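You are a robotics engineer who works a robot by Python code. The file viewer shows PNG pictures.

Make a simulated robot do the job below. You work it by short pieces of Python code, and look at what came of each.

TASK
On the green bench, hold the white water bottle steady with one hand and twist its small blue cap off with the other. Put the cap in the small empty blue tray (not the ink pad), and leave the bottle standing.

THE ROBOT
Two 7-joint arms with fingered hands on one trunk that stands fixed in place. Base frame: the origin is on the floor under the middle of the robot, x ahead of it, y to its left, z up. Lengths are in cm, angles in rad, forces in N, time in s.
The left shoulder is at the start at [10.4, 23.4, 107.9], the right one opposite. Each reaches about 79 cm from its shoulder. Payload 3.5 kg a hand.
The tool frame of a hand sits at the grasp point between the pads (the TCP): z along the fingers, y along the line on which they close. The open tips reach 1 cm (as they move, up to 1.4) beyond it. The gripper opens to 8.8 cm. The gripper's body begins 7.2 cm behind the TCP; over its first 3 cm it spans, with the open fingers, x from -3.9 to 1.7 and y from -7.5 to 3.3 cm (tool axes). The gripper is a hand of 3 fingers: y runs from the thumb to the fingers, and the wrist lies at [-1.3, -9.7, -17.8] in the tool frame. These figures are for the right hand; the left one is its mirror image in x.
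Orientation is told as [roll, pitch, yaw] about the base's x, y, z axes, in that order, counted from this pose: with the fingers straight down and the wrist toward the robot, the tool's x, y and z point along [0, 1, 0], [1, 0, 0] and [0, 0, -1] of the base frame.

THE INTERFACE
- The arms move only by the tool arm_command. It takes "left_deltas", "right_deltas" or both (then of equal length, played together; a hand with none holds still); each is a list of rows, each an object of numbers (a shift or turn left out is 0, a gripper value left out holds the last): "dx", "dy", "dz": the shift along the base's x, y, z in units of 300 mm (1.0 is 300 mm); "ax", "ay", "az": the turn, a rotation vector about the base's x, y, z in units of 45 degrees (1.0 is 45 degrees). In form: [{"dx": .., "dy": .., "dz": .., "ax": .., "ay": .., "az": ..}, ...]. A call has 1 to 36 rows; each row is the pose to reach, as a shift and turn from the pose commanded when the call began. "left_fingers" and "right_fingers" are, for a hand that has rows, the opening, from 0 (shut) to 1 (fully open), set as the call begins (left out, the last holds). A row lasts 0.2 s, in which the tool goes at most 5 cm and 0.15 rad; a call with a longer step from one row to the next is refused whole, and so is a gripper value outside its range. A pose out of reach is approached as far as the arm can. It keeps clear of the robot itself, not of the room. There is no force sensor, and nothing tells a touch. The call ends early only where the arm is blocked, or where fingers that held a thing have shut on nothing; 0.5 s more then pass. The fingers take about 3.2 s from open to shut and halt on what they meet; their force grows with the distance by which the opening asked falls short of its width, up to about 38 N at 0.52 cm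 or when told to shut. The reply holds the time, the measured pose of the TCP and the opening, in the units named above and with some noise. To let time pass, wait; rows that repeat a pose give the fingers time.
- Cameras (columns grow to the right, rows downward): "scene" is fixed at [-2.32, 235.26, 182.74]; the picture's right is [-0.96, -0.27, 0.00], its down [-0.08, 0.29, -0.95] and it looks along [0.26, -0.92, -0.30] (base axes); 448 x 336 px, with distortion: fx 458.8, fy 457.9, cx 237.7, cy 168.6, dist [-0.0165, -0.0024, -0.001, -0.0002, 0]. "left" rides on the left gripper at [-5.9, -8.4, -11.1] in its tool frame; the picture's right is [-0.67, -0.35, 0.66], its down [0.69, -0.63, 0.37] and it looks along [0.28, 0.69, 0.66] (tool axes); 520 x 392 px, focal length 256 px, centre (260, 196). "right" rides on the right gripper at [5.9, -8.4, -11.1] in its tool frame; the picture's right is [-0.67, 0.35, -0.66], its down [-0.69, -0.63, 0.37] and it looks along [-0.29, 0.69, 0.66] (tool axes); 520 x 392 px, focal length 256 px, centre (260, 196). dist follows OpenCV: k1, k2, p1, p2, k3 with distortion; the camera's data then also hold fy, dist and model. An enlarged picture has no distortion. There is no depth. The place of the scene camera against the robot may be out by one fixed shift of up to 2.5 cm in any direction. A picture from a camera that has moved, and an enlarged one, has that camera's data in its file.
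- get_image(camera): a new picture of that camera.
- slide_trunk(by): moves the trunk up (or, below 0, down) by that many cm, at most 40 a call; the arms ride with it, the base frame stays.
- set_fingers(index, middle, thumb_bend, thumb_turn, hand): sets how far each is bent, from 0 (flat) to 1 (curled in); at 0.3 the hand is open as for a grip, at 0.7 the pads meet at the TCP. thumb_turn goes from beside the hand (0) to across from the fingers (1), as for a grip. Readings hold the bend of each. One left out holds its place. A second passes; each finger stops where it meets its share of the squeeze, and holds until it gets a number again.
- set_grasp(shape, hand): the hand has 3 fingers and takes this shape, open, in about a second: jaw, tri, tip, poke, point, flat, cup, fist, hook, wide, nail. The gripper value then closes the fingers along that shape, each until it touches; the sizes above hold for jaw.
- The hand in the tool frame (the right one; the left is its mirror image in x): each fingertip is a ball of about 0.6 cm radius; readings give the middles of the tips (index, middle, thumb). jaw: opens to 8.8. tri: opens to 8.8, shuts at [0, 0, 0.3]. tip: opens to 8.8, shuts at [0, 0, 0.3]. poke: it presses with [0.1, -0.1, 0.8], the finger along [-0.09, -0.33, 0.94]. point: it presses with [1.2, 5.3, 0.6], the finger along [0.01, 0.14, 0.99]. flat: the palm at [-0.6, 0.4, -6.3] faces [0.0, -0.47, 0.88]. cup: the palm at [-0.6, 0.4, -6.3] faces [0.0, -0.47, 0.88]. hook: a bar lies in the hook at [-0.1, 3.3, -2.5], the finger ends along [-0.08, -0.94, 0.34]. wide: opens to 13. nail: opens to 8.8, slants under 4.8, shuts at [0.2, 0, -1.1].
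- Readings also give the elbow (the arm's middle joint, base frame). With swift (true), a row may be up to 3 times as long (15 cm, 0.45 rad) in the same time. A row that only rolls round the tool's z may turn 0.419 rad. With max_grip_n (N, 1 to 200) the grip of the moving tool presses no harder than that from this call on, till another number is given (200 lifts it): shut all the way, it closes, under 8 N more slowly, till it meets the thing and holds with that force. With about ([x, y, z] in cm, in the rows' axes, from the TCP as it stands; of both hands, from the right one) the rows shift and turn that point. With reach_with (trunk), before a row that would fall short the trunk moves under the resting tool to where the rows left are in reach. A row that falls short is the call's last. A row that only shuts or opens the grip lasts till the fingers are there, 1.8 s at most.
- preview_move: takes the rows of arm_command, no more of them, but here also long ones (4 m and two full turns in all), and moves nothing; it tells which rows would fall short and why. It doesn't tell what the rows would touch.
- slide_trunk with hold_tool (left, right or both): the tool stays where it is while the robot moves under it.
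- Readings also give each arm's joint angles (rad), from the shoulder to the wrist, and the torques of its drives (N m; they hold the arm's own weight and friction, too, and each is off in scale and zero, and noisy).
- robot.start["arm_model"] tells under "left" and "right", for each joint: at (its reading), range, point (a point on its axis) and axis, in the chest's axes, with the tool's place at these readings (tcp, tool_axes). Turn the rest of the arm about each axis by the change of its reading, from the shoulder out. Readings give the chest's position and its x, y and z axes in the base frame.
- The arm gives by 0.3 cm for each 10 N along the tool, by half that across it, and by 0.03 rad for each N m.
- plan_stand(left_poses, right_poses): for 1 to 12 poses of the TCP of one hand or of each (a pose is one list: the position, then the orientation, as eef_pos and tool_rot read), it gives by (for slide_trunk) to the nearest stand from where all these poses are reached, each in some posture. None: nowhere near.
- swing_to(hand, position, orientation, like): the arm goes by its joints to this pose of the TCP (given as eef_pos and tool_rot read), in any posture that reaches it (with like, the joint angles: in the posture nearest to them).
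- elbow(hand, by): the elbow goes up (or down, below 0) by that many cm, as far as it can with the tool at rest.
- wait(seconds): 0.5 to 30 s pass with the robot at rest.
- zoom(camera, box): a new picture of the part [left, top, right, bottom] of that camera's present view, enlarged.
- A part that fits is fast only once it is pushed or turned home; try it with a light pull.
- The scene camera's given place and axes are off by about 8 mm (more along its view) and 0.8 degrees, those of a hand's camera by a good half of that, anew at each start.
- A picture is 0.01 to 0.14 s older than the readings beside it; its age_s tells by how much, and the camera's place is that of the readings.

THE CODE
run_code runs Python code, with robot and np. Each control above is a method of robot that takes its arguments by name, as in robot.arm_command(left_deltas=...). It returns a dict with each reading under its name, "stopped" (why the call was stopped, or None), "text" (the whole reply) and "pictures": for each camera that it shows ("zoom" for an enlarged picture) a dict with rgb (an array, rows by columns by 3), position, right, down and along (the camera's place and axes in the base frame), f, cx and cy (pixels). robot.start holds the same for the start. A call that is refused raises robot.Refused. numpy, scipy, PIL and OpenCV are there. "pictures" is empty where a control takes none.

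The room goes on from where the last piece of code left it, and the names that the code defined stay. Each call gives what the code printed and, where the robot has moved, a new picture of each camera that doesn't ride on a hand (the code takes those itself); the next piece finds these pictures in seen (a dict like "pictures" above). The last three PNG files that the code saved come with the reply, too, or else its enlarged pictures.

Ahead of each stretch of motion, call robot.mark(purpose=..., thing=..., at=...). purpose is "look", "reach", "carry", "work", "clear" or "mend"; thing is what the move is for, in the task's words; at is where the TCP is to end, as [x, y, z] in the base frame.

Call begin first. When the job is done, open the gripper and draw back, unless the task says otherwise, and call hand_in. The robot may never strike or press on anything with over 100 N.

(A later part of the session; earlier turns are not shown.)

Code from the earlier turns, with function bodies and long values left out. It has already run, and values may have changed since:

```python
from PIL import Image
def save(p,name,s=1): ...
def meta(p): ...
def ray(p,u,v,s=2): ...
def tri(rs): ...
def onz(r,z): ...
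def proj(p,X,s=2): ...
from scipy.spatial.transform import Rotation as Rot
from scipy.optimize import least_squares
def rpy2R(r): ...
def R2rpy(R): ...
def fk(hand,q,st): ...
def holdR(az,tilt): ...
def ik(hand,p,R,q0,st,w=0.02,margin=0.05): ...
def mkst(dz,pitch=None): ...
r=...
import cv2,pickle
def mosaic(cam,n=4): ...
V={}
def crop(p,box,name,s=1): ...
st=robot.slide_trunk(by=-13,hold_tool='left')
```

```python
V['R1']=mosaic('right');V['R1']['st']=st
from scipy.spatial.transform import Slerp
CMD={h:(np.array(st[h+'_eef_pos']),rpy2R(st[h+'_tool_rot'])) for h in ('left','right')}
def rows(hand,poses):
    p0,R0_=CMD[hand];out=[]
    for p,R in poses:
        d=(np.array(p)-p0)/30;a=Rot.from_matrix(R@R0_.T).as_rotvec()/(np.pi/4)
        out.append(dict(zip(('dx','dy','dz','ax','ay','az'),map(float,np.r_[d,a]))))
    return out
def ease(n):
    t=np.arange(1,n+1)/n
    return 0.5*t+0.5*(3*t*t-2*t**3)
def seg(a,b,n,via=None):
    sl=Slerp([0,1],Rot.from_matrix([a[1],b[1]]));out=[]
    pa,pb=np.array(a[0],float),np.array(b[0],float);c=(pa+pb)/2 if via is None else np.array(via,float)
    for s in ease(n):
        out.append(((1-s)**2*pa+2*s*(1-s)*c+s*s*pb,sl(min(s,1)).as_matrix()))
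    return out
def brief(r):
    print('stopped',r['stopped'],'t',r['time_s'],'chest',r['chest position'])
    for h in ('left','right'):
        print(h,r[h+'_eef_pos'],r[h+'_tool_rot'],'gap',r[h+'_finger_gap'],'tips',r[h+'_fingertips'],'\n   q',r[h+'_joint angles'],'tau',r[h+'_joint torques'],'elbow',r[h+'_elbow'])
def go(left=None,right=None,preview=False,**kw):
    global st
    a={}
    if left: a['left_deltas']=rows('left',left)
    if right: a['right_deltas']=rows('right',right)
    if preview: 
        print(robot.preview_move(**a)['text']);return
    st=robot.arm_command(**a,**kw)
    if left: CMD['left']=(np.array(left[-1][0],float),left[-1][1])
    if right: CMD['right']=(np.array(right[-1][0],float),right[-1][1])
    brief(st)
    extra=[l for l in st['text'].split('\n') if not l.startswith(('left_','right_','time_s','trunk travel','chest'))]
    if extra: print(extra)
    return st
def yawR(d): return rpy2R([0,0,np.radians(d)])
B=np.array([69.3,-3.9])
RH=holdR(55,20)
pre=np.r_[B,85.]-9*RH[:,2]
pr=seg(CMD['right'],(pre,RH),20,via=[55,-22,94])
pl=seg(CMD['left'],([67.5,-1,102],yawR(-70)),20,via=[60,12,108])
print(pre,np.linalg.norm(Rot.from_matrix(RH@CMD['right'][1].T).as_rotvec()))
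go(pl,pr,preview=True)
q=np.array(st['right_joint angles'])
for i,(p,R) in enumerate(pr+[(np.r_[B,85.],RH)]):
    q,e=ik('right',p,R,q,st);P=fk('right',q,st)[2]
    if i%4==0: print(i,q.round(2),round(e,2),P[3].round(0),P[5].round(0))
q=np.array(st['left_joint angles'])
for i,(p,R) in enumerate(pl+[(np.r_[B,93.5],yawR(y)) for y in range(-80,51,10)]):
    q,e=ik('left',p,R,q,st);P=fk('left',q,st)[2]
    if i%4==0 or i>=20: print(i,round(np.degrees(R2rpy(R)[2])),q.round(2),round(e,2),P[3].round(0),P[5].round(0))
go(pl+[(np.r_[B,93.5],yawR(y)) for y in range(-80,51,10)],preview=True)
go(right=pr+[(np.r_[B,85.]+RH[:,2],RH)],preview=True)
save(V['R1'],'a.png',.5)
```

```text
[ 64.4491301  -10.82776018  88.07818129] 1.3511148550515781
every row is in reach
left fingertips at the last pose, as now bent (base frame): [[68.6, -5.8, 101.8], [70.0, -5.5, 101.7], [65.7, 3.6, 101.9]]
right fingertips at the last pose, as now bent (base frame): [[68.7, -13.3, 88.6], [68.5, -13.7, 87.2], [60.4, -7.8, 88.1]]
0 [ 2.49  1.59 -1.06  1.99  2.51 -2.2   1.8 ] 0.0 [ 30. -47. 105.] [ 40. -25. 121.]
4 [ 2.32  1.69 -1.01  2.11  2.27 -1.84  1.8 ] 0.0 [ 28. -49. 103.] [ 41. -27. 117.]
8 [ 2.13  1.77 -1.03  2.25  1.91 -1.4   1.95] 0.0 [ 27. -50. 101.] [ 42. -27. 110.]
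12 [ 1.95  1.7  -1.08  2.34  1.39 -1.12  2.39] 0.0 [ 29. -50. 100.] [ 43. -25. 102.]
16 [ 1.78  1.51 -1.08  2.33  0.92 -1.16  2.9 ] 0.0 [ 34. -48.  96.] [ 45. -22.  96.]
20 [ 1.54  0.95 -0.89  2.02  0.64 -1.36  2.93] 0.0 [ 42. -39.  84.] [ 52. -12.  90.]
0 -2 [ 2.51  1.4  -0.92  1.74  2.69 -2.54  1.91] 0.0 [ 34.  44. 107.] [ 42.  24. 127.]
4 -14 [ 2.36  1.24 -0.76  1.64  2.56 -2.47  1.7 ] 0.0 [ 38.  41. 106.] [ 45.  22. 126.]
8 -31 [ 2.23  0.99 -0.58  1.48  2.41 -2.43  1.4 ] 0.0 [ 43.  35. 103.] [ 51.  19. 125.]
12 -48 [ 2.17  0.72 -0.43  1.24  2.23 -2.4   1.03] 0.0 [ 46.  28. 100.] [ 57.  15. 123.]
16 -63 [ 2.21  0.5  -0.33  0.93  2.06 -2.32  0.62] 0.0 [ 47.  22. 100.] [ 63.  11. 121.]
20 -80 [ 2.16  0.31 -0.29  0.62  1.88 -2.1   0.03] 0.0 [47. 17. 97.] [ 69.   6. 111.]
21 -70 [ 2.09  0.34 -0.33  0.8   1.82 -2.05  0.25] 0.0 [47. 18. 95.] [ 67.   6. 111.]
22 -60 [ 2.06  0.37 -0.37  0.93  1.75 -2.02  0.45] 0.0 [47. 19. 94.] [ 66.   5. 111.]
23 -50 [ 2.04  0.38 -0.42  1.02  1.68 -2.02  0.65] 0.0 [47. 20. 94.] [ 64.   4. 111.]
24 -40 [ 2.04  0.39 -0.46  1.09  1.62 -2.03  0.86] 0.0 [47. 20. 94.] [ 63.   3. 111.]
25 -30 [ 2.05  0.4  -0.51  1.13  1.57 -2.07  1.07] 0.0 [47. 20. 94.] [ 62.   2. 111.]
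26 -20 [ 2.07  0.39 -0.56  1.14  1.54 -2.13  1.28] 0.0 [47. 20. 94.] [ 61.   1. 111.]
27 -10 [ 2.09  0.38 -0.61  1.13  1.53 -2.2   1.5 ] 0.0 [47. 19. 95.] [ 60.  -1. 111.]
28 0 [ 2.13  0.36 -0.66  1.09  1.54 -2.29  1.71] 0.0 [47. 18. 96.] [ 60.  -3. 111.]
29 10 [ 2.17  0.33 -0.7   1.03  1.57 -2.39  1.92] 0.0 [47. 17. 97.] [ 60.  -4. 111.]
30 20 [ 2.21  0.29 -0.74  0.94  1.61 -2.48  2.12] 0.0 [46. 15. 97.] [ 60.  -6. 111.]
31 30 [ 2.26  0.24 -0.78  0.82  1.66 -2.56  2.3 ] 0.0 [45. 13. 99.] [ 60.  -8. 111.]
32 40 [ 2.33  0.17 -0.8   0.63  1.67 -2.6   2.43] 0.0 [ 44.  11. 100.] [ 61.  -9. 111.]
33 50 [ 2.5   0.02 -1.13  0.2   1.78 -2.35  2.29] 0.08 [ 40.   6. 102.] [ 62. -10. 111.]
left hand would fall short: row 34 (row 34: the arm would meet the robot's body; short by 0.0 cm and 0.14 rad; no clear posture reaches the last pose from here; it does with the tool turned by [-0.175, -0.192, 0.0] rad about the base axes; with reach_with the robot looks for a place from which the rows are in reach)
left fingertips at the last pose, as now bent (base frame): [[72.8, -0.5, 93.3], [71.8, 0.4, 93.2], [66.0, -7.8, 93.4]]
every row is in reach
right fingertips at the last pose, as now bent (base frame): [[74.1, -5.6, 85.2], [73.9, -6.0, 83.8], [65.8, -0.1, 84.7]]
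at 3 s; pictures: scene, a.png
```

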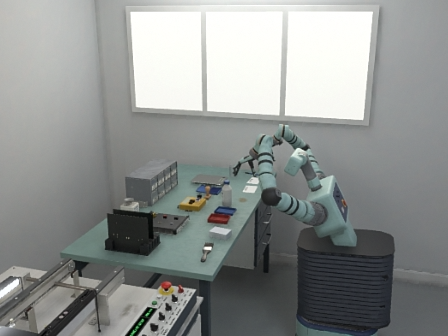

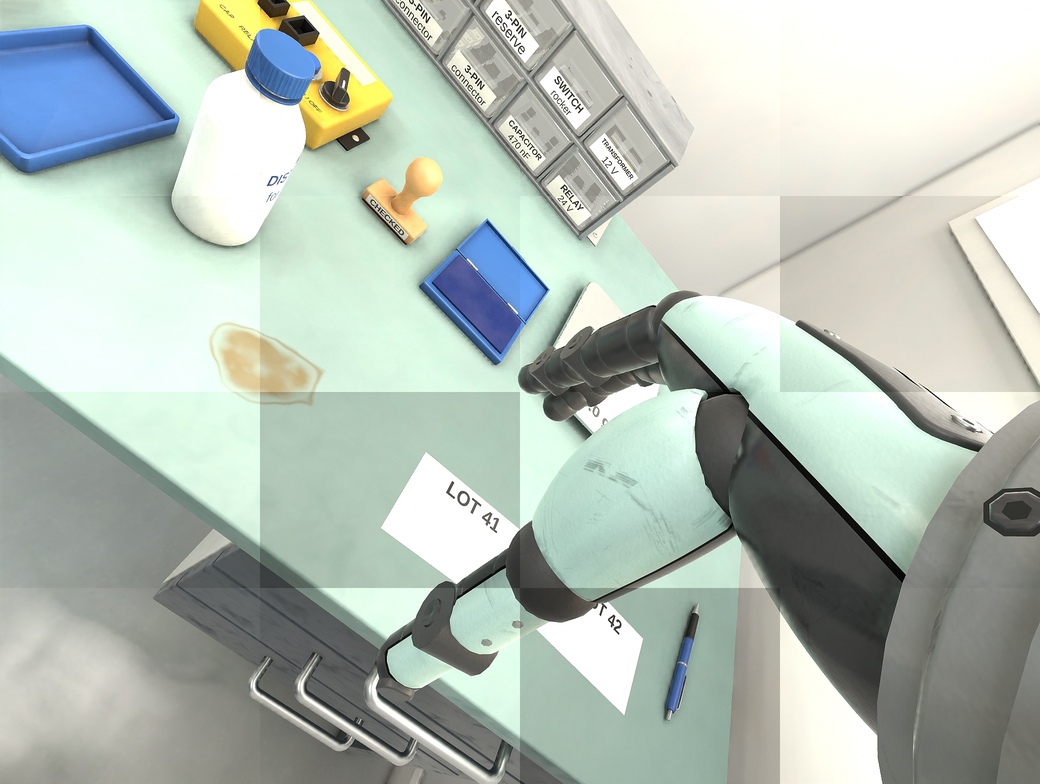

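```python
RH=holdR(50,25)
pre=np.r_[B,84.7]-8*RH[:,2]
pr=seg(CMD['right'],(pre,RH),18,via=[56,-19,94.5])
pl=seg(CMD['left'],([69.0,-3.3,100.5],yawR(-75)),18,via=[65,4,108])
go(pl,pr,preview=True)
robot.mark(purpose='reach',thing='white water bottle and its blue cap',at=pre.round(1).tolist())
go(pl,pr,left_fingers=0.65)
V['L2']=mosaic('left');V['L2']['st']=st
V['R2']=mosaic('right');V['R2']['st']=st
save(V['L2'],'a.png',.5);save(V['R2'],'b.png',.5)
zs2=robot.zoom(camera='scene',box=[180,130,320,235])['pictures']['zoom'];save(zs2,'c.png',2)
```

```text
left hand would fall short: row 18 (row 18: the arm is stretched; short by 0.4 cm and 0.017 rad; another posture of the arm reaches the last pose; with reach_with the robot looks for a place from which the rows are in reach)
left fingertips at the last pose, as now bent (base frame): [[69.7, -8.2, 100.3], [71.1, -8.0, 100.2], [67.6, 1.5, 100.4]]
right fingertips at the last pose, as now bent (base frame): [[68.7, -12.3, 88.5], [68.4, -12.7, 87.2], [60.9, -6.1, 88.1]]
stopped None t 7.5 chest [11.81, -0.09, 91.39]
left [69.25, -3.31, 100.56] [-0.001, 0.006, -1.3] gap 5.79 tips [[-0.5, 3.46, 0.41], [0.95, 3.31, 0.31], [-0.02, -3.58, 0.31]] 
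   q [2.499, 0.304, -0.469, 0.176, 1.988, -2.033, -0.068] tau [17.33, 7.31, 1.89, 5.45, 0.23, 0.4, 0.02] elbow [42.24, 14.24, 106.19]
right [64.73, -9.45, 88.19] [1.138, 0.004, -0.696] gap 8.77 tips [[0.51, 4.87, 0.22], [-0.89, 4.99, 0.29], [0.03, -5.05, 0.03]] 
   q [1.548, 1.129, -0.756, 2.267, 0.97, -1.677, 3.018] tau [11.5, 4.93, 5.44, -0.85, -0.42, -0.15, -0.04] elbow [40.0, -42.95, 86.53]
["left joints allow a turn about the tool's z of: [0.0, 0.0]", "right joints allow a turn about the tool's z of: [0.175, -5.934]"]
at 7 s; pictures: scene, a.png, b.png, c.png
```

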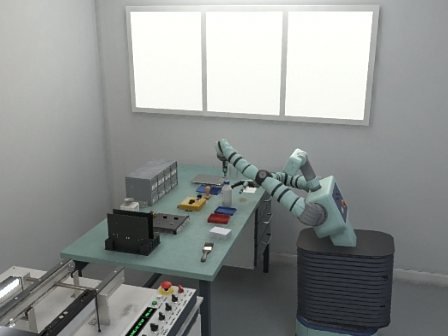

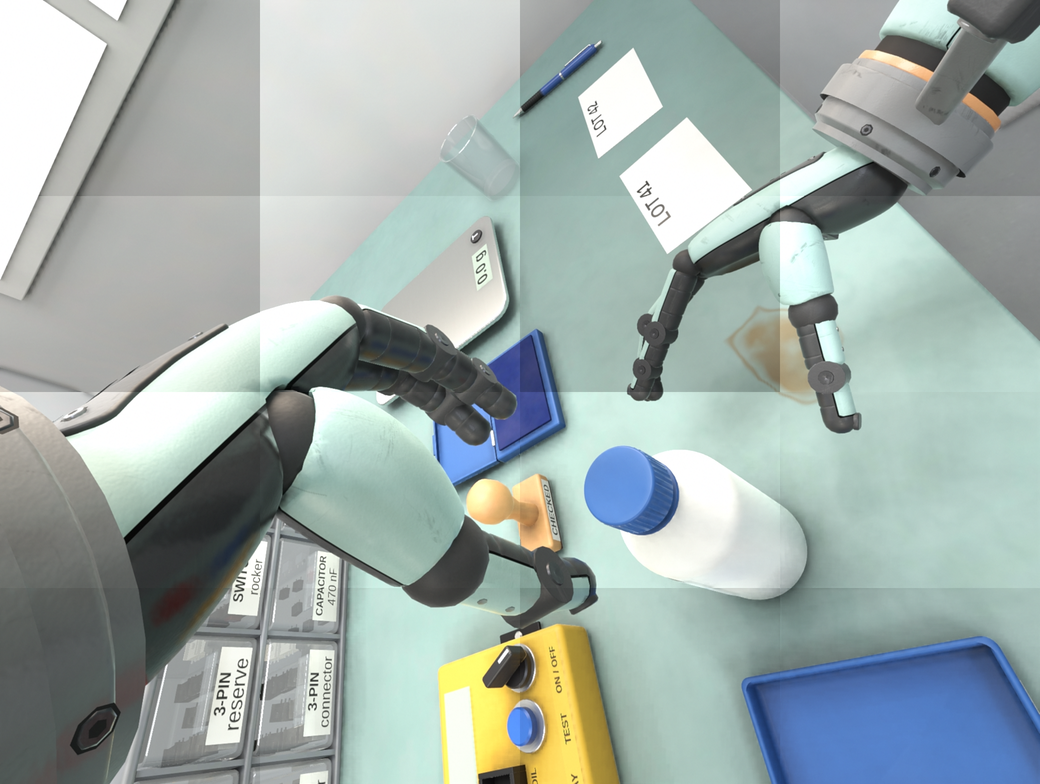

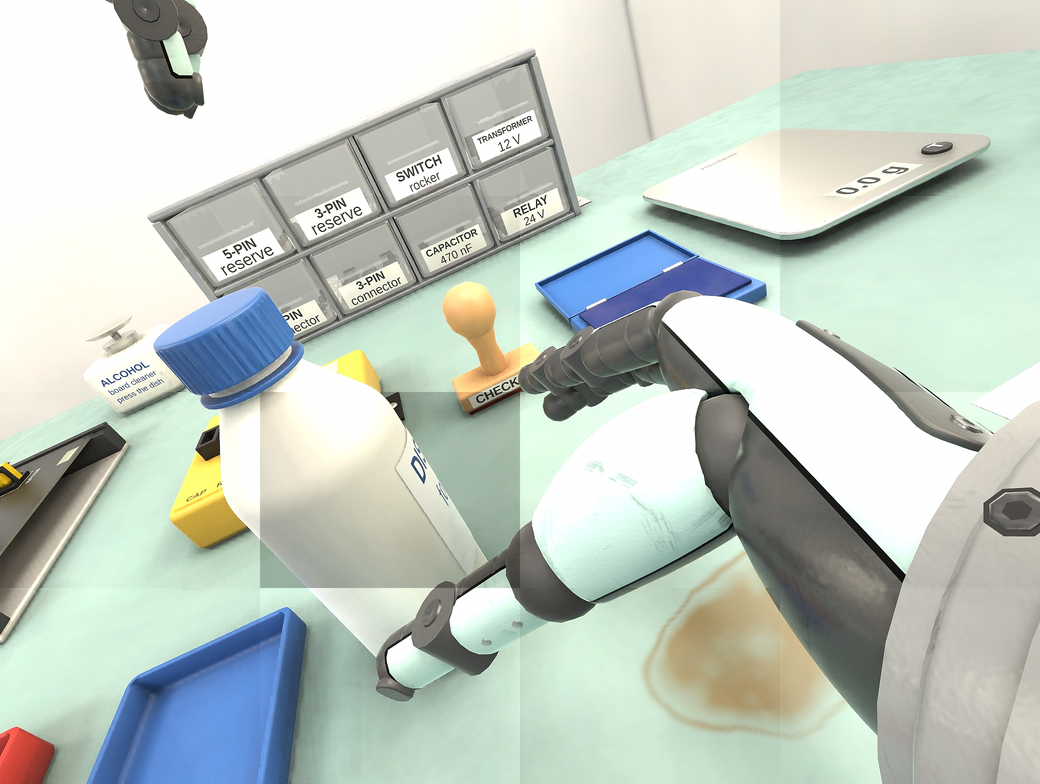

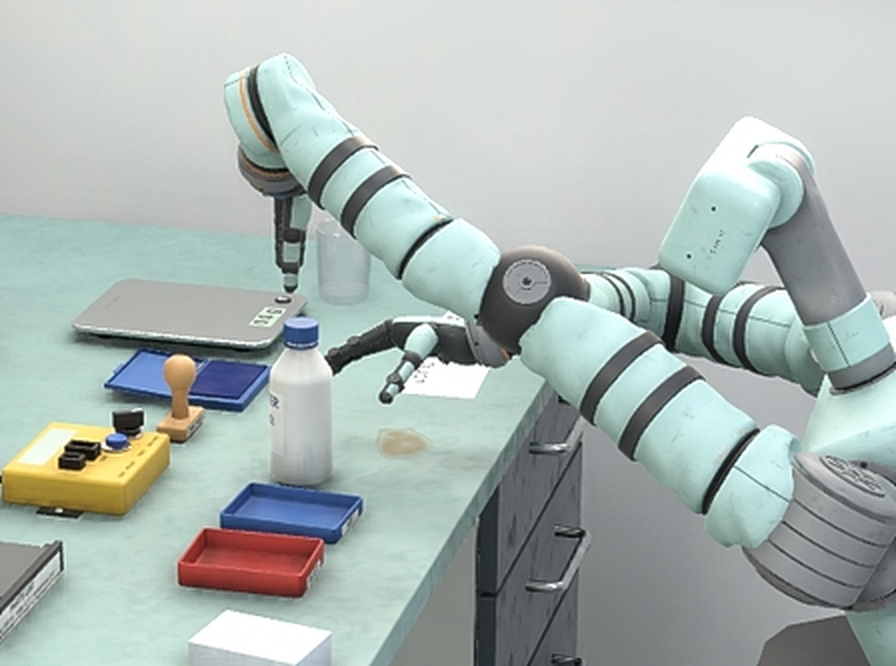

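```python
obs={
'41A':{'R0':(716,980),'R1':(852,904),'L2':(1342,506),'R2':(1944,808)},
'41B':{'R0':(626,1112),'R1':(762,1056)},
'42C':{'R0':(1112,1290),'R1':(1286,1280),'L2':(1156,192)},
'42D':{'R0':(1062,1418),'R1':(1248,1428),'L2':(1266,96)},
'ball':{'R0':(720,509),'R1':(846,352),'L2':(976,1002),'R2':(938,616)},
'btn':{'L0':(1439,280),'R0':(523,319),'L2':(1040,1454)},
'lidA':{'R0':(853,557),'R1':(974,440),'R2':(1070,570)},
'lidB':{'R0':(968,675),'R1':(1100,576),'R2':(1298,460)},
'sbtn':{'L2':(954,474),'R2':(1874,294)},
'tFR':{'L0':(1656,430),'R0':(293,444),'R1':(354,236),'L2':(1490,1364),'R2':(574,1220)},
'tNR':{'L0':(1868,556),'R0':(44,543),'R1':(48,314),'L2':(1978,1282)},
'tFL':{'L0':(1503,560),'R0':(145,307),'R1':(180,54),'R2':(258,1362)},
'cap':{'R0':(445,395),'R1':(562,104),'L2':(1238,970)},
}
def sheet(obs,name,hw=24,s=3):
    tiles=[]
    for k,o in obs.items():
        for v,(u,w) in o.items():
            hh=hw*(4 if k=='cap' else 3 if k in('ball','btn','sbtn') else 1)
            t=np.array(Image.fromarray(V[v]['rgb']).crop((int(round(u))-hh,int(round(w))-hh,int(round(u))+hh,int(round(w))+hh)).resize((2*hw*s,)*2,Image.LANCZOS))
            cv2.drawMarker(t,(hw*s,hw*s),(255,0,0),cv2.MARKER_CROSS,12,1);cv2.putText(t,k+' '+v,(2,12),0,.45,(255,0,255),1);tiles.append(t)
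    while len(tiles)%8: tiles.append(tiles[0]*0)
    Image.fromarray(np.vstack([np.hstack(tiles[i:i+8]) for i in range(0,len(tiles),8)])).save(name)
sheet(obs,'a.png')
def adj(v,c):
    p=V[v];M=np.c_[p['right'],p['down'],p['along']];c=c[p['cam']]
    M2=M@Rot.from_rotvec(c[3:]).as_matrix()
    return dict(p,position=p['position']+M@c[:3],right=M2[:,0],down=M2[:,1],along=M2[:,2])
def BA(obs):
    ks=list(obs);X0=np.array([tri([ray(V[v],*uv,s=1) for v,uv in obs[k].items()])[0] for k in ks])
    def f(x):
        c={'left':x[:6],'right':x[6:12]};X=x[12:].reshape(-1,3);A={v:adj(v,c) for v in V};r=[]
        for k,P in zip(ks,X):
            for v,uv in obs[k].items(): r+=list((proj(A[v],P,1)[0]-uv)/2)
        return np.r_[r,x[:3]/.3,x[3:6]/.006,x[6:9]/.3,x[9:12]/.006]
    s=least_squares(f,np.r_[np.zeros(12),X0.ravel()],loss='soft_l1')
    sd=np.sqrt(np.diag(np.linalg.inv(s.jac.T@s.jac)))
    print(s.x[:12].round(3),sd[:12].round(3),'rms px',2*np.sqrt(np.mean(s.fun[:-12]**2)))
    for k,P,e in zip(ks,s.x[12:].reshape(-1,3),sd[12:].reshape(-1,3)): print(k,P.round(2),e.round(2))
    return {'left':s.x[:6],'right':s.x[6:12]}
CAL=BA(obs)
```

```text
[ 0.447  0.303 -0.84   0.007 -0.001 -0.003  0.534 -0.189 -0.021 -0.003
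 -0.003 -0.   ] [0.181 0.203 0.126 0.004 0.004 0.002 0.126 0.176 0.145 0.003 0.002 0.002] rms px 1.7608704750924218
41A [ 65.42 -28.57  79.88] [0.15 0.15 0.27]
41B [ 57.65 -28.82  80.44] [0.4  0.27 0.92]
42C [ 66.18 -58.81  80.08] [0.19 0.35 0.31]
42D [ 58.7  -58.11  80.12] [0.16 0.32 0.3 ]
ball [ 83.16 -12.02  86.06] [0.24 0.08 0.2 ]
btn [84.55  1.67 84.3 ] [0.29 0.09 0.29]
lidA [ 93.65 -18.67  81.1 ] [0.43 0.13 0.26]
lidB [ 93.46 -29.58  81.34] [0.4  0.2  0.25]
sbtn [ 83.22 -47.3   81.9 ] [0.39 0.5  0.29]
tFR [71.56  2.   81.23] [0.19 0.07 0.24]
tNR [61.09  2.64 81.27] [0.15 0.06 0.32]
tFL [71.85  9.59 81.39] [0.2  0.11 0.26]
cap [68.75 -4.31 94.86] [0.2  0.07 0.21]
at 7 s; pictures: a.png
```

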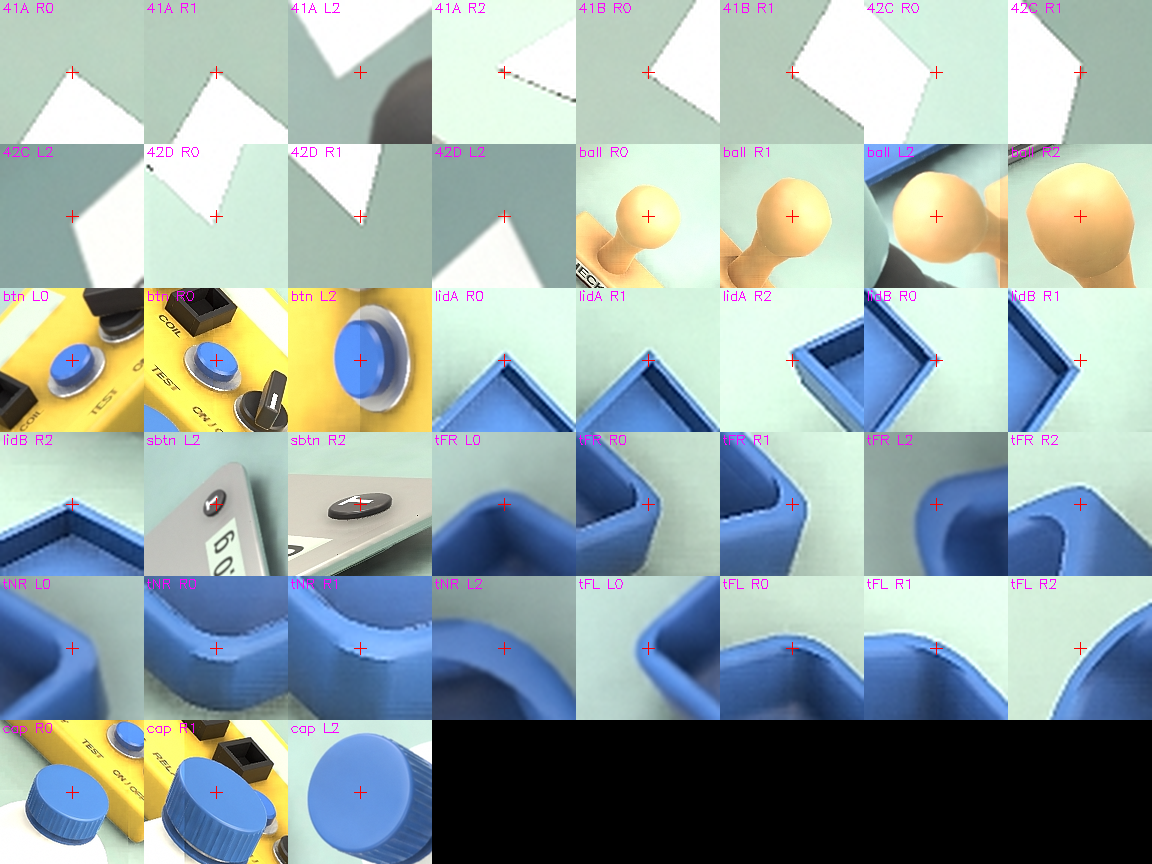

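```python
obs['41A'].update(R0=(716,978),R1=(852,903),L2=(1334,508),R2=(1941,807))
obs['42C'].update(R0=(1111,1289),R1=(1287,1277),L2=(1156,194))
obs['42D'].update(R0=(1061,1421),R1=(1249,1431),L2=(1266,95))
obs['lidA'].update(R0=(853,555),R1=(974,437),R2=(1070,568))
obs['lidB'].update(R0=(968,674),R1=(1100,578),R2=(1298,459))
obs['ball'].update(L2=(979,1002),R1=(847,353),R2=(938,620))
obs['btn'].update(L0=(1438,280),R0=(524,318),L2=(1037,1453))
obs['sbtn'].update(L2=(951,472),R2=(1872,293))
obs['tFL'].update(R2=(264,1366))
CAL=BA(obs)
def tips(s,h): return np.array(s[h+'_eef_pos'])+np.array(s[h+'_fingertips'])@rpy2R(s[h+'_tool_rot']).T
def ball(p,X,r):
    d=X-p['position'];d/=np.linalg.norm(d);a=np.cross(d,[0,0,1.]);a/=np.linalg.norm(a);b=np.cross(d,a);t=np.linspace(0,2*np.pi,40)
    return proj(p,X+r*(np.outer(np.cos(t),a)+np.outer(np.sin(t),b)),1)
def circ(c,z,r):
    t=np.linspace(0,2*np.pi,60);return np.c_[c[0]+r*np.cos(t),c[1]+r*np.sin(t),np.full(60,z)]
def pl_(im,P,col): cv2.polylines(im,[np.round(P*8).astype(np.int32)],False,col,1,cv2.LINE_AA,3)
def overlay(v,box,name,rings,s=1):
    p=adj(v,CAL);im=p['rgb'].copy()
    for h in ('left','right'):
        for X in tips(p['st'],h):
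            pl_(im,ball(p,X,.6),(255,0,0));pl_(im,ball(V[v],X,.6),(0,255,0))
    for c,z,r in rings: pl_(im,proj(p,circ(c,z,r),1),(255,0,0))
    crop({'rgb':im},box,name,s)
c=(68.75,-4.31)
rings=[(c,94.86,1.6),(c,93.3,1.6),(c,89.7,2.8),(c,80.2,2.8)]
overlay('L2',(850,650,1800,1300),'a.png',rings,1.3);overlay('R2',(200,0,1300,1450),'b.png',rings)
```

```text
[ 0.412  0.417 -0.806  0.008 -0.001 -0.004  0.469 -0.194  0.055 -0.003
 -0.002 -0.002] [0.175 0.206 0.123 0.004 0.004 0.002 0.118 0.173 0.145 0.003 0.002 0.002] rms px 1.4225089303024203
41A [ 65.58 -28.58  79.86] [0.16 0.15 0.27]
41B [ 57.8  -28.88  80.22] [0.4  0.27 0.91]
42C [ 66.33 -58.71  80.12] [0.18 0.32 0.29]
42D [ 58.71 -58.16  80.14] [0.15 0.32 0.29]
ball [ 83.23 -12.    85.94] [0.23 0.08 0.19]
btn [84.73  1.67 84.22] [0.28 0.09 0.27]
lidA [ 93.53 -18.61  81.3 ] [0.4  0.11 0.25]
lidB [ 93.45 -29.58  81.41] [0.39 0.19 0.24]
sbtn [ 83.39 -47.34  81.99] [0.37 0.47 0.27]
tFR [71.65  2.02 81.16] [0.18 0.07 0.24]
tNR [61.17  2.66 81.1 ] [0.15 0.06 0.31]
tFL [71.98  9.63 81.14] [0.19 0.1  0.25]
cap [68.85 -4.29 94.76] [0.2  0.07 0.21]
at 7 s; pictures: a.png, b.png
```

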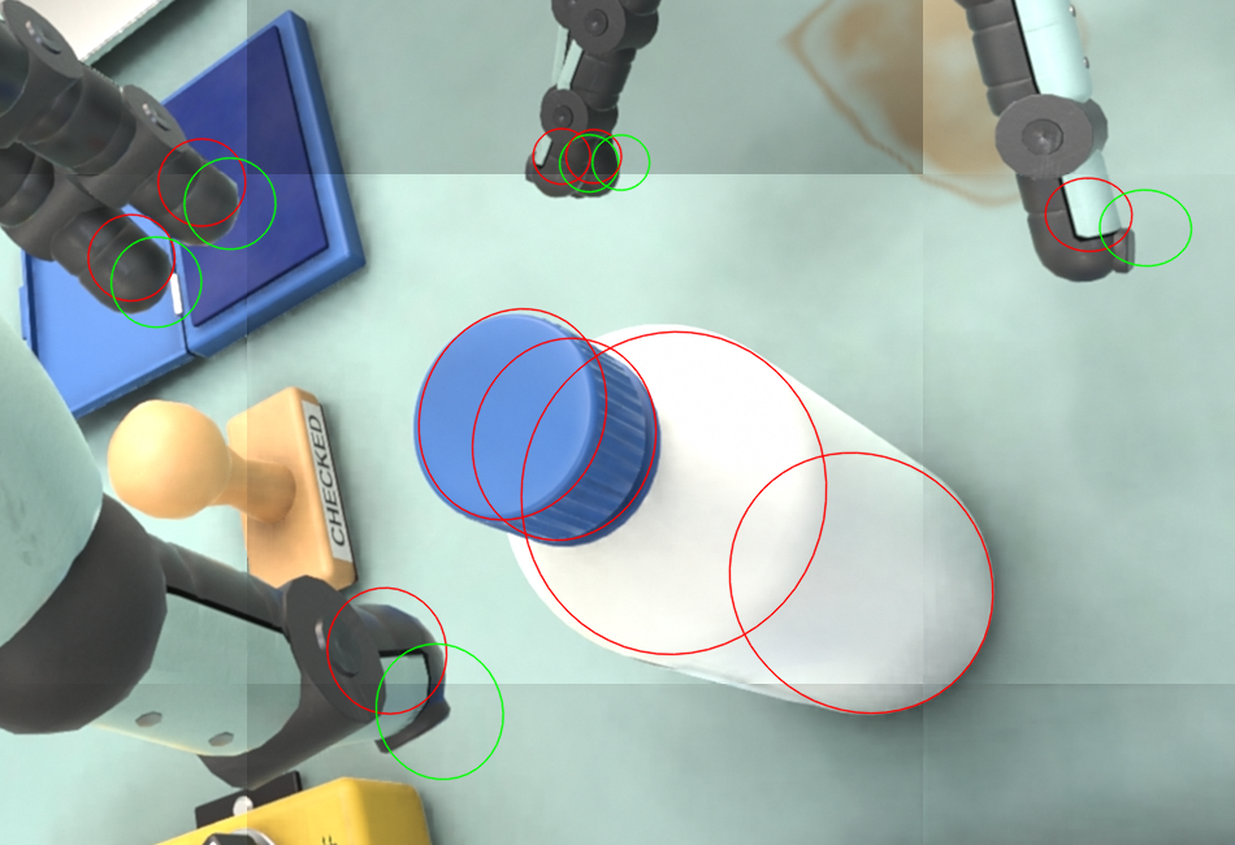

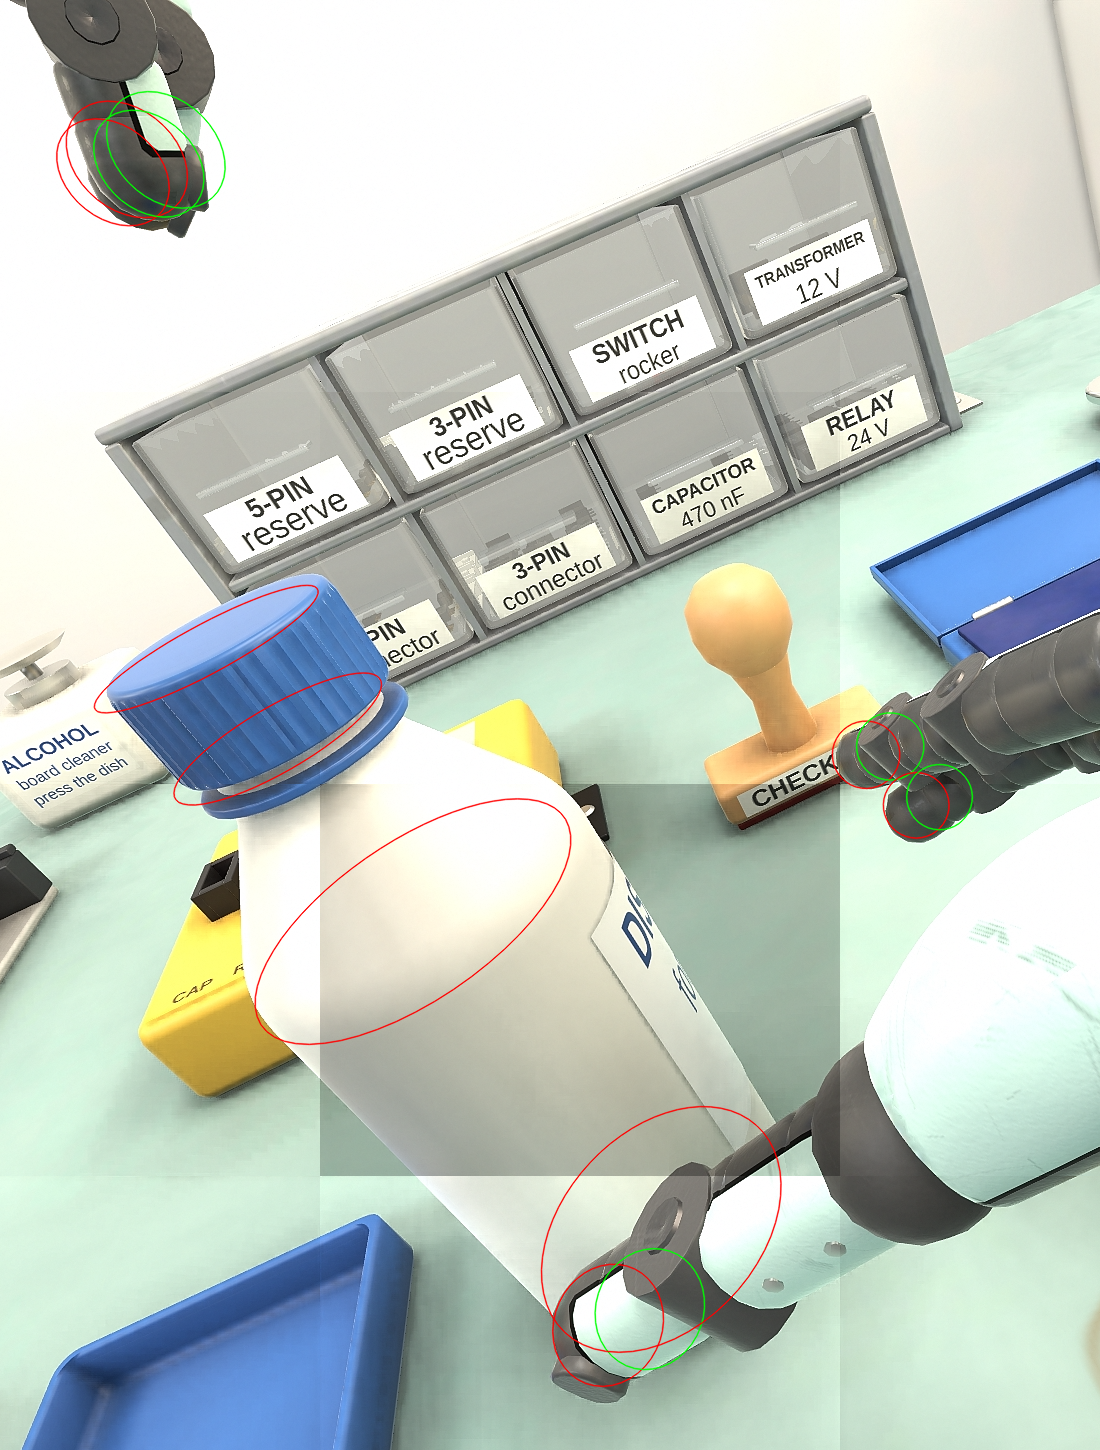

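```python
known=[('L2','left',0,(1001.5,806)),('L2','left',1,(951.5,857.7)),('L2','left',2,(1148.5,1163.8)),('L2','right',2,(1680,837.7)),('L2','right',0,(1280.8,779.2)),('L2','right',1,(1304.6,780)),
('R2','right',0,(1068,757)),('R2','right',1,(1119,809)),('R2','right',2,(809,1328))]
def capcontour(v,seed,hw):
    im=V[v]['rgb'].astype(int);m=((im[...,2]-im[...,0]>35)&(im[...,2]-im[...,1]>18)).astype(np.uint8)
    m=cv2.morphologyEx(m,cv2.MORPH_OPEN,np.ones((3,3)))
    n,lab=cv2.connectedComponents(m);mm=(lab==lab[seed[1],seed[0]]).astype(np.uint8)
    cs,_=cv2.findContours(mm,cv2.RETR_EXTERNAL,cv2.CHAIN_APPROX_NONE);c=max(cs,key=len)[:,0]+.5
    return c[::max(1,len(c)//50)]
def sil(p,c,pts):
    P=proj(p,np.r_[circ(c,c[2],c[3]-.12),circ(c,c[2]-.12,c[3]),circ(c,c[2]-c[4],c[3])],1).astype(np.float64)
    from scipy.spatial import ConvexHull
    E=ConvexHull(P).equations
    return (pts@E[:,:2].T+E[:,2]).max(1)
CC={'L2':capcontour('L2',(1238,970),0),'R2':capcontour('R2',(430,690),0),'R0':capcontour('R0',(445,395),0),'L0':capcontour('L0',(1790,50),0)}
CC['L0']=CC['L0'][CC['L0'][:,1]>3]
def BA2():
    ks=[k for k in obs if k!='cap'];X0=np.array([tri([ray(V[v],*uv,s=1) for v,uv in obs[k].items()])[0] for k in ks])
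    def f(x):
        c={'left':x[:6],'right':x[6:12]};X=x[17:].reshape(-1,3);A={v:adj(v,c) for v in V};r=[]
        for k,P in zip(ks,X):
            for v,uv in obs[k].items(): r+=list((proj(A[v],P,1)[0]-uv)/2.5)
        for v,h,i,uv in known: r+=list((proj(A[v],tips(V[v]['st'],h)[i],1)[0]-uv)/5)
        for v,pts in CC.items(): r+=list(sil(A[v],x[12:17],pts)/8)
        return np.r_[r,x[:3]/.4,x[3:6]/.006,x[6:9]/.4,x[9:12]/.006]
    s=least_squares(f,np.r_[CAL['left'],CAL['right'],68.85,-4.3,94.8,1.6,1.8,X0.ravel()],loss='soft_l1')
    sd=np.sqrt(np.diag(np.linalg.inv(s.jac.T@s.jac)))
    print(s.x[:12].round(3),sd[:12].round(3),'rms',np.sqrt(np.mean(s.fun[:-12]**2)));print('cap',s.x[12:17].round(2),sd[12:17].round(2))
    for k,P in zip(ks,s.x[17:].reshape(-1,3)): print(k,P.round(2))
    return {'left':s.x[:6],'right':s.x[6:12]},s.x[12:17]
CAL,cap=BA2()
c=cap[:2]
rings=[(c,cap[2],cap[3]),(c,cap[2]-1.5,cap[3]),(c,89.5,2.87),(c,79.9,2.87)]
overlay('L2',(850,650,1800,1300),'a.png',rings,1.3);overlay('R2',(200,0,1300,1450),'b.png',rings,.8)
```

```text
[ 0.337  0.089 -0.905  0.004  0.002 -0.004  0.401 -0.208 -0.018 -0.002
 -0.001 -0.002] [0.072 0.076 0.092 0.002 0.003 0.002 0.062 0.065 0.085 0.002 0.002 0.002] rms 0.7136054844350493
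cap [68.71 -4.45 95.06  1.61  1.88] [0.07 0.04 0.08 0.02 0.06]
41A [ 65.46 -28.48  80.04]
41B [ 57.83 -28.88  80.11]
42C [ 66.26 -58.61  80.24]
42D [ 58.64 -58.04  80.26]
ball [ 83.   -11.99  86.12]
btn [84.49  1.61 84.49]
lidA [ 93.44 -18.58  81.39]
lidB [ 93.36 -29.53  81.52]
sbtn [ 83.11 -47.07  82.2 ]
tFR [71.46  1.95 81.38]
tNR [60.99  2.57 81.43]
tFL [71.83  9.51 81.34]
at 7 s; pictures: a.png, b.png
```

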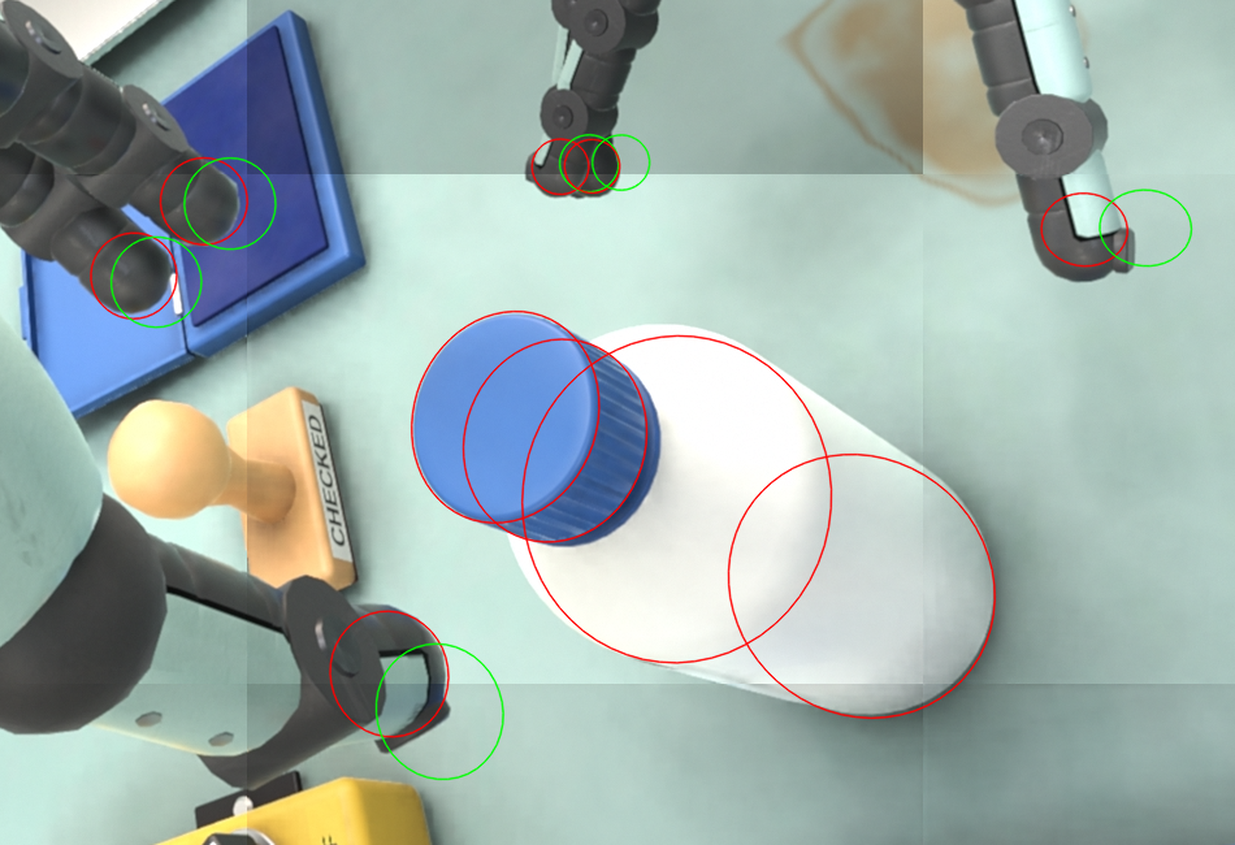

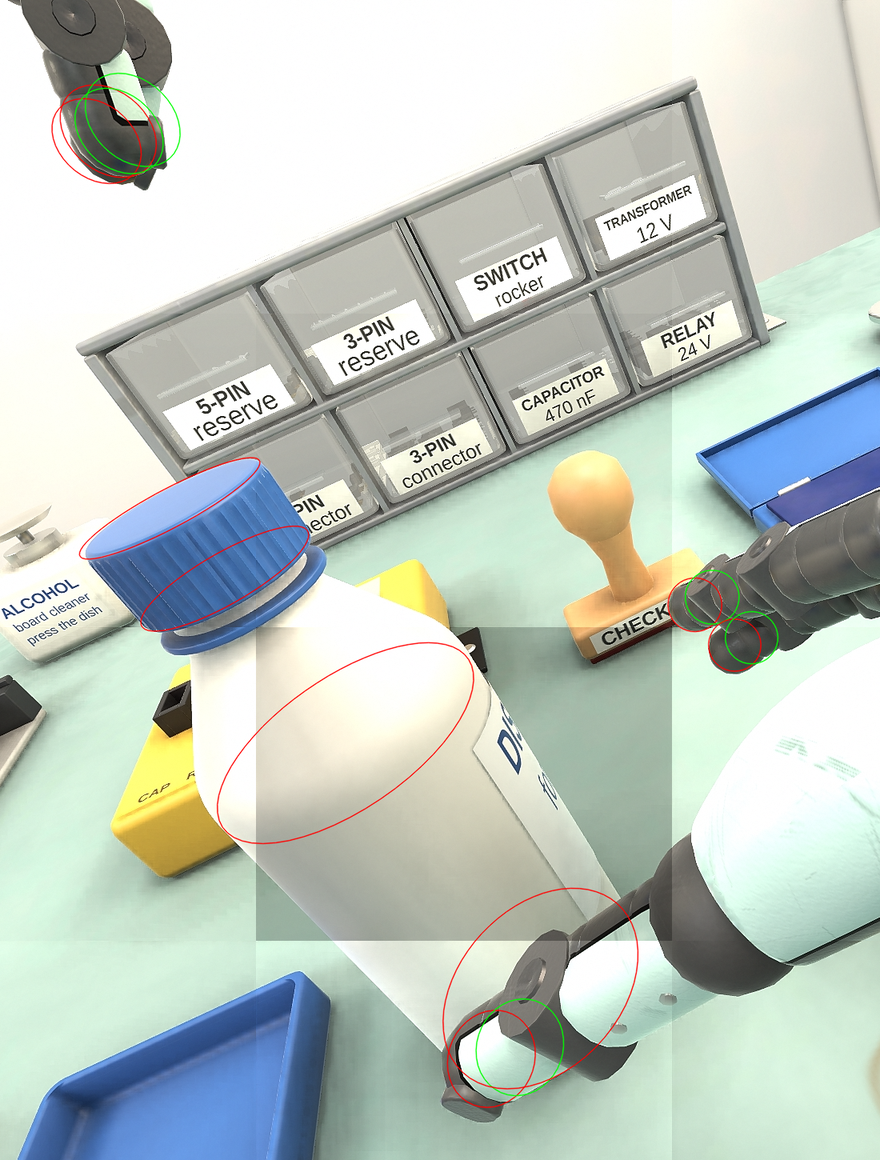

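```python
B=cap[:2].copy()
for az,tl in ((50,25),(55,25),(50,30),(55,30),(45,25)):
    R=holdR(az,tl);p=np.r_[B,86.]+.5*R[:,2]
    q=np.array(st['right_joint angles'])
    for pp,RR in seg(CMD['right'],(p,R),6): q,e=ik('right',pp,RR,q,st)
    P=fk('right',q,st)[2];print(az,tl,q.round(2),round(e,2),P[3].round(1),P[5].round(1))
hold=np.r_[B,86.]+.5*RH[:,2]
go(right=seg(CMD['right'],(hold,RH),7),preview=True)
go(left=seg(CMD['left'],(np.r_[B,94.55],yawR(-75)),6)+[(np.r_[B,94.55],yawR(y)) for y in range(-70,41,5)],preview=True)
```

```text
50 25 [ 1.54  0.86 -0.78  2.04  0.8  -1.67  2.92] 0.0 [ 43.7 -36.8  82.6] [ 50.9 -10.6  92.2]
55 25 [ 1.53  0.91 -0.78  2.04  0.8  -1.51  2.82] 0.0 [ 43.1 -38.2  83.3] [ 51.5 -12.2  92.2]
50 30 [ 1.59  0.86 -0.79  2.01  0.92 -1.74  2.89] 0.0 [ 44.3 -36.3  83.8] [ 51.3 -10.2  93.5]
55 30 [ 1.59  0.91 -0.8   2.01  0.92 -1.58  2.78] 0.0 [ 43.7 -37.7  84.5] [ 51.8 -11.7  93.5]
45 25 [ 1.5   0.75 -0.72  2.03  0.78 -1.84  2.95] 0.0 [ 44.  -34.4  80.3] [50.4 -9.1 92.2]
every row is in reach
right fingertips at the last pose, as now bent (base frame): [[73.0, -6.9, 86.3], [72.8, -7.4, 84.9], [65.2, -0.8, 85.8]]
every row is in reach
left fingertips at the last pose, as now bent (base frame): [[71.5, -2.4, 94.2], [70.5, -1.4, 94.3], [65.9, -6.6, 94.3]]
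at 7 s; pictures: scene
```

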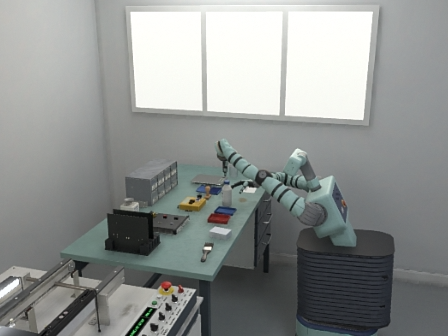

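```python
A=adj('R1',CAL);print([onz(ray(A,*uv),80) for uv in ((0,352),(300,574),(560,765))])
def clr(P):
    out=[]
    for a,b in ((2,3),(3,4),(4,5)):
        X=P[a]+np.outer(np.linspace(0,1,10),P[b]-P[a]);out.append(np.hypot(np.maximum(51.3-X[:,0],0),np.maximum(X[:,2]-80,0)).min())
    return round(min(out),1)
for az,tl in ((50,25),(58,28),(65,28)):
    R=holdR(az,tl);p=np.r_[B,86.]+.5*R[:,2];q=np.array(st['right_joint angles'])
    q,e=ik('right',p,R,q,st,margin=0)
    for d in (-.3,0,.3,.6):
        q0=q.copy();q0[2]+=d*3;q2,e=ik('right',p,R,q0,st,margin=0);P=fk('right',q2,st)[2];print(az,tl,q2.round(2),P[3].round(1),clr(P))
```

```text
[array([64.2 ,  7.58, 80.  ]), array([64.86,  3.15, 80.  ]), array([65.51, -1.08, 80.  ])]
50 25 [ 1.63  0.93 -0.9   2.04  0.82 -1.62  3.  ] [ 43.9 -37.7  85.4] 8.1
50 25 [ 1.6   0.91 -0.87  2.04  0.81 -1.63  2.98] [ 43.9 -37.5  84.6] 7.6
50 25 [ 1.33  0.58 -0.46  2.03  0.7  -1.77  2.61] [ 42.1 -31.7  74.7] 4.2
50 25 [ 1.25  0.37 -0.29  2.02  0.6  -1.8   2.38] [ 40.5 -26.8  70.8] 4.4
58 28 [ 1.89  1.11 -1.23  2.03  0.86 -1.28  2.98] [ 43. -40.  93.] 13.0
58 28 [ 1.6   0.97 -0.85  2.02  0.88 -1.44  2.77] [ 43.2 -39.   85.5] 8.5
58 28 [ 1.34  0.65 -0.43  2.01  0.83 -1.65  2.45] [ 42.1 -33.5  75.8] 4.1
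58 28 [ 1.27  0.42 -0.25  2.    0.76 -1.74  2.24] [ 40.9 -28.4  71.6] 3.9
65 28 [ 1.87  1.16 -1.22  2.    0.84 -1.06  2.81] [ 42.1 -41.2  93. ] 13.0
65 28 [ 1.57  1.02 -0.82  1.99  0.91 -1.24  2.58] [ 42.4 -40.3  85.7] 8.6
65 28 [ 1.34  0.72 -0.43  1.98  0.92 -1.48  2.31] [ 41.8 -35.4  76.6] 4.2
65 28 [ 1.24  0.4  -0.17  1.97  0.86 -1.67  2.05] [ 40.4 -28.2  71.1] 3.5
at 7 s; pictures: none, as the robot has not moved
```

```python
RH=holdR(58,28);hold=np.r_[B,86.]+.5*RH[:,2]+.06*RH[:,1]
pr=seg(CMD['right'],(hold,RH),7)
T=np.array(st['right_fingertips'])
cl=min(np.linalg.norm((p+T@R.T)[:,:2]-B,axis=1).min()-2.87-.6 for p,R in pr);print('clear',cl)
assert cl>1
robot.mark(purpose='reach',thing='white water bottle',at=hold.round(1).tolist())
go(right=pr)
assert st['stopped'] is None and np.linalg.norm(np.array(st['right_eef_pos'])-hold)<.4
go(right=[(hold,RH)],right_fingers=0,max_grip_n=34)
V['L3']=mosaic('left');V['L3']['st']=st
V['R3']=mosaic('right');V['R3']['st']=st
overlay('L3',(850,450,1900,1300),'a.png',rings,1.1);overlay('R3',(0,0,2080,1568),'b.png',rings,.55)
```

```text
clear 1.3584594266991359
stopped None t 9.2 chest [11.54, -0.09, 91.4]
left [69.29, -3.29, 100.55] [-0.001, 0.005, -1.297] gap 5.79 tips [[-0.5, 3.46, 0.41], [0.95, 3.31, 0.31], [-0.02, -3.58, 0.31]] 
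   q [2.489, 0.305, -0.469, 0.188, 1.988, -2.032, -0.065] tau [18.18, 6.68, 1.81, 4.97, 0.22, 0.38, 0.04] elbow [42.66, 14.35, 105.85]
right [69.0, -4.07, 85.84] [1.087, 0.002, -0.561] gap 8.77 tips [[0.51, 4.87, 0.22], [-0.89, 4.99, 0.29], [0.03, -5.05, 0.03]] 
   q [1.485, 0.862, -0.667, 2.019, 0.881, -1.532, 2.655] tau [13.26, 5.12, 5.65, 0.29, -0.34, -0.04, 0.05] elbow [42.5, -37.31, 82.01]
["right joints allow a turn about the tool's z of: [0.873, -6.109]"]
stopped None t 11.5 chest [11.53, -0.08, 91.4]
left [69.29, -3.28, 100.56] [-0.001, 0.005, -1.297] gap 5.79 tips [[-0.5, 3.46, 0.41], [0.95, 3.31, 0.31], [-0.02, -3.58, 0.31]] 
   q [2.489, 0.305, -0.469, 0.188, 1.988, -2.032, -0.065] tau [17.61, 6.54, 1.67, 4.89, 0.22, 0.42, 0.0] elbow [42.66, 14.35, 105.85]
right [68.99, -4.05, 85.86] [1.087, 0.002, -0.561] gap 4.06 tips [[0.36, 2.94, 0.32], [-0.87, 3.08, 0.34], [-0.01, -2.89, 0.28]] 
   q [1.485, 0.862, -0.668, 2.019, 0.88, -1.534, 2.655] tau [12.8, 4.97, 5.57, 0.2, -0.4, -0.03, 0.06] elbow [42.5, -37.31, 82.01]
["right joints allow a turn about the tool's z of: [0.873, -6.109]"]
at 12 s; pictures: scene, a.png, b.png
```

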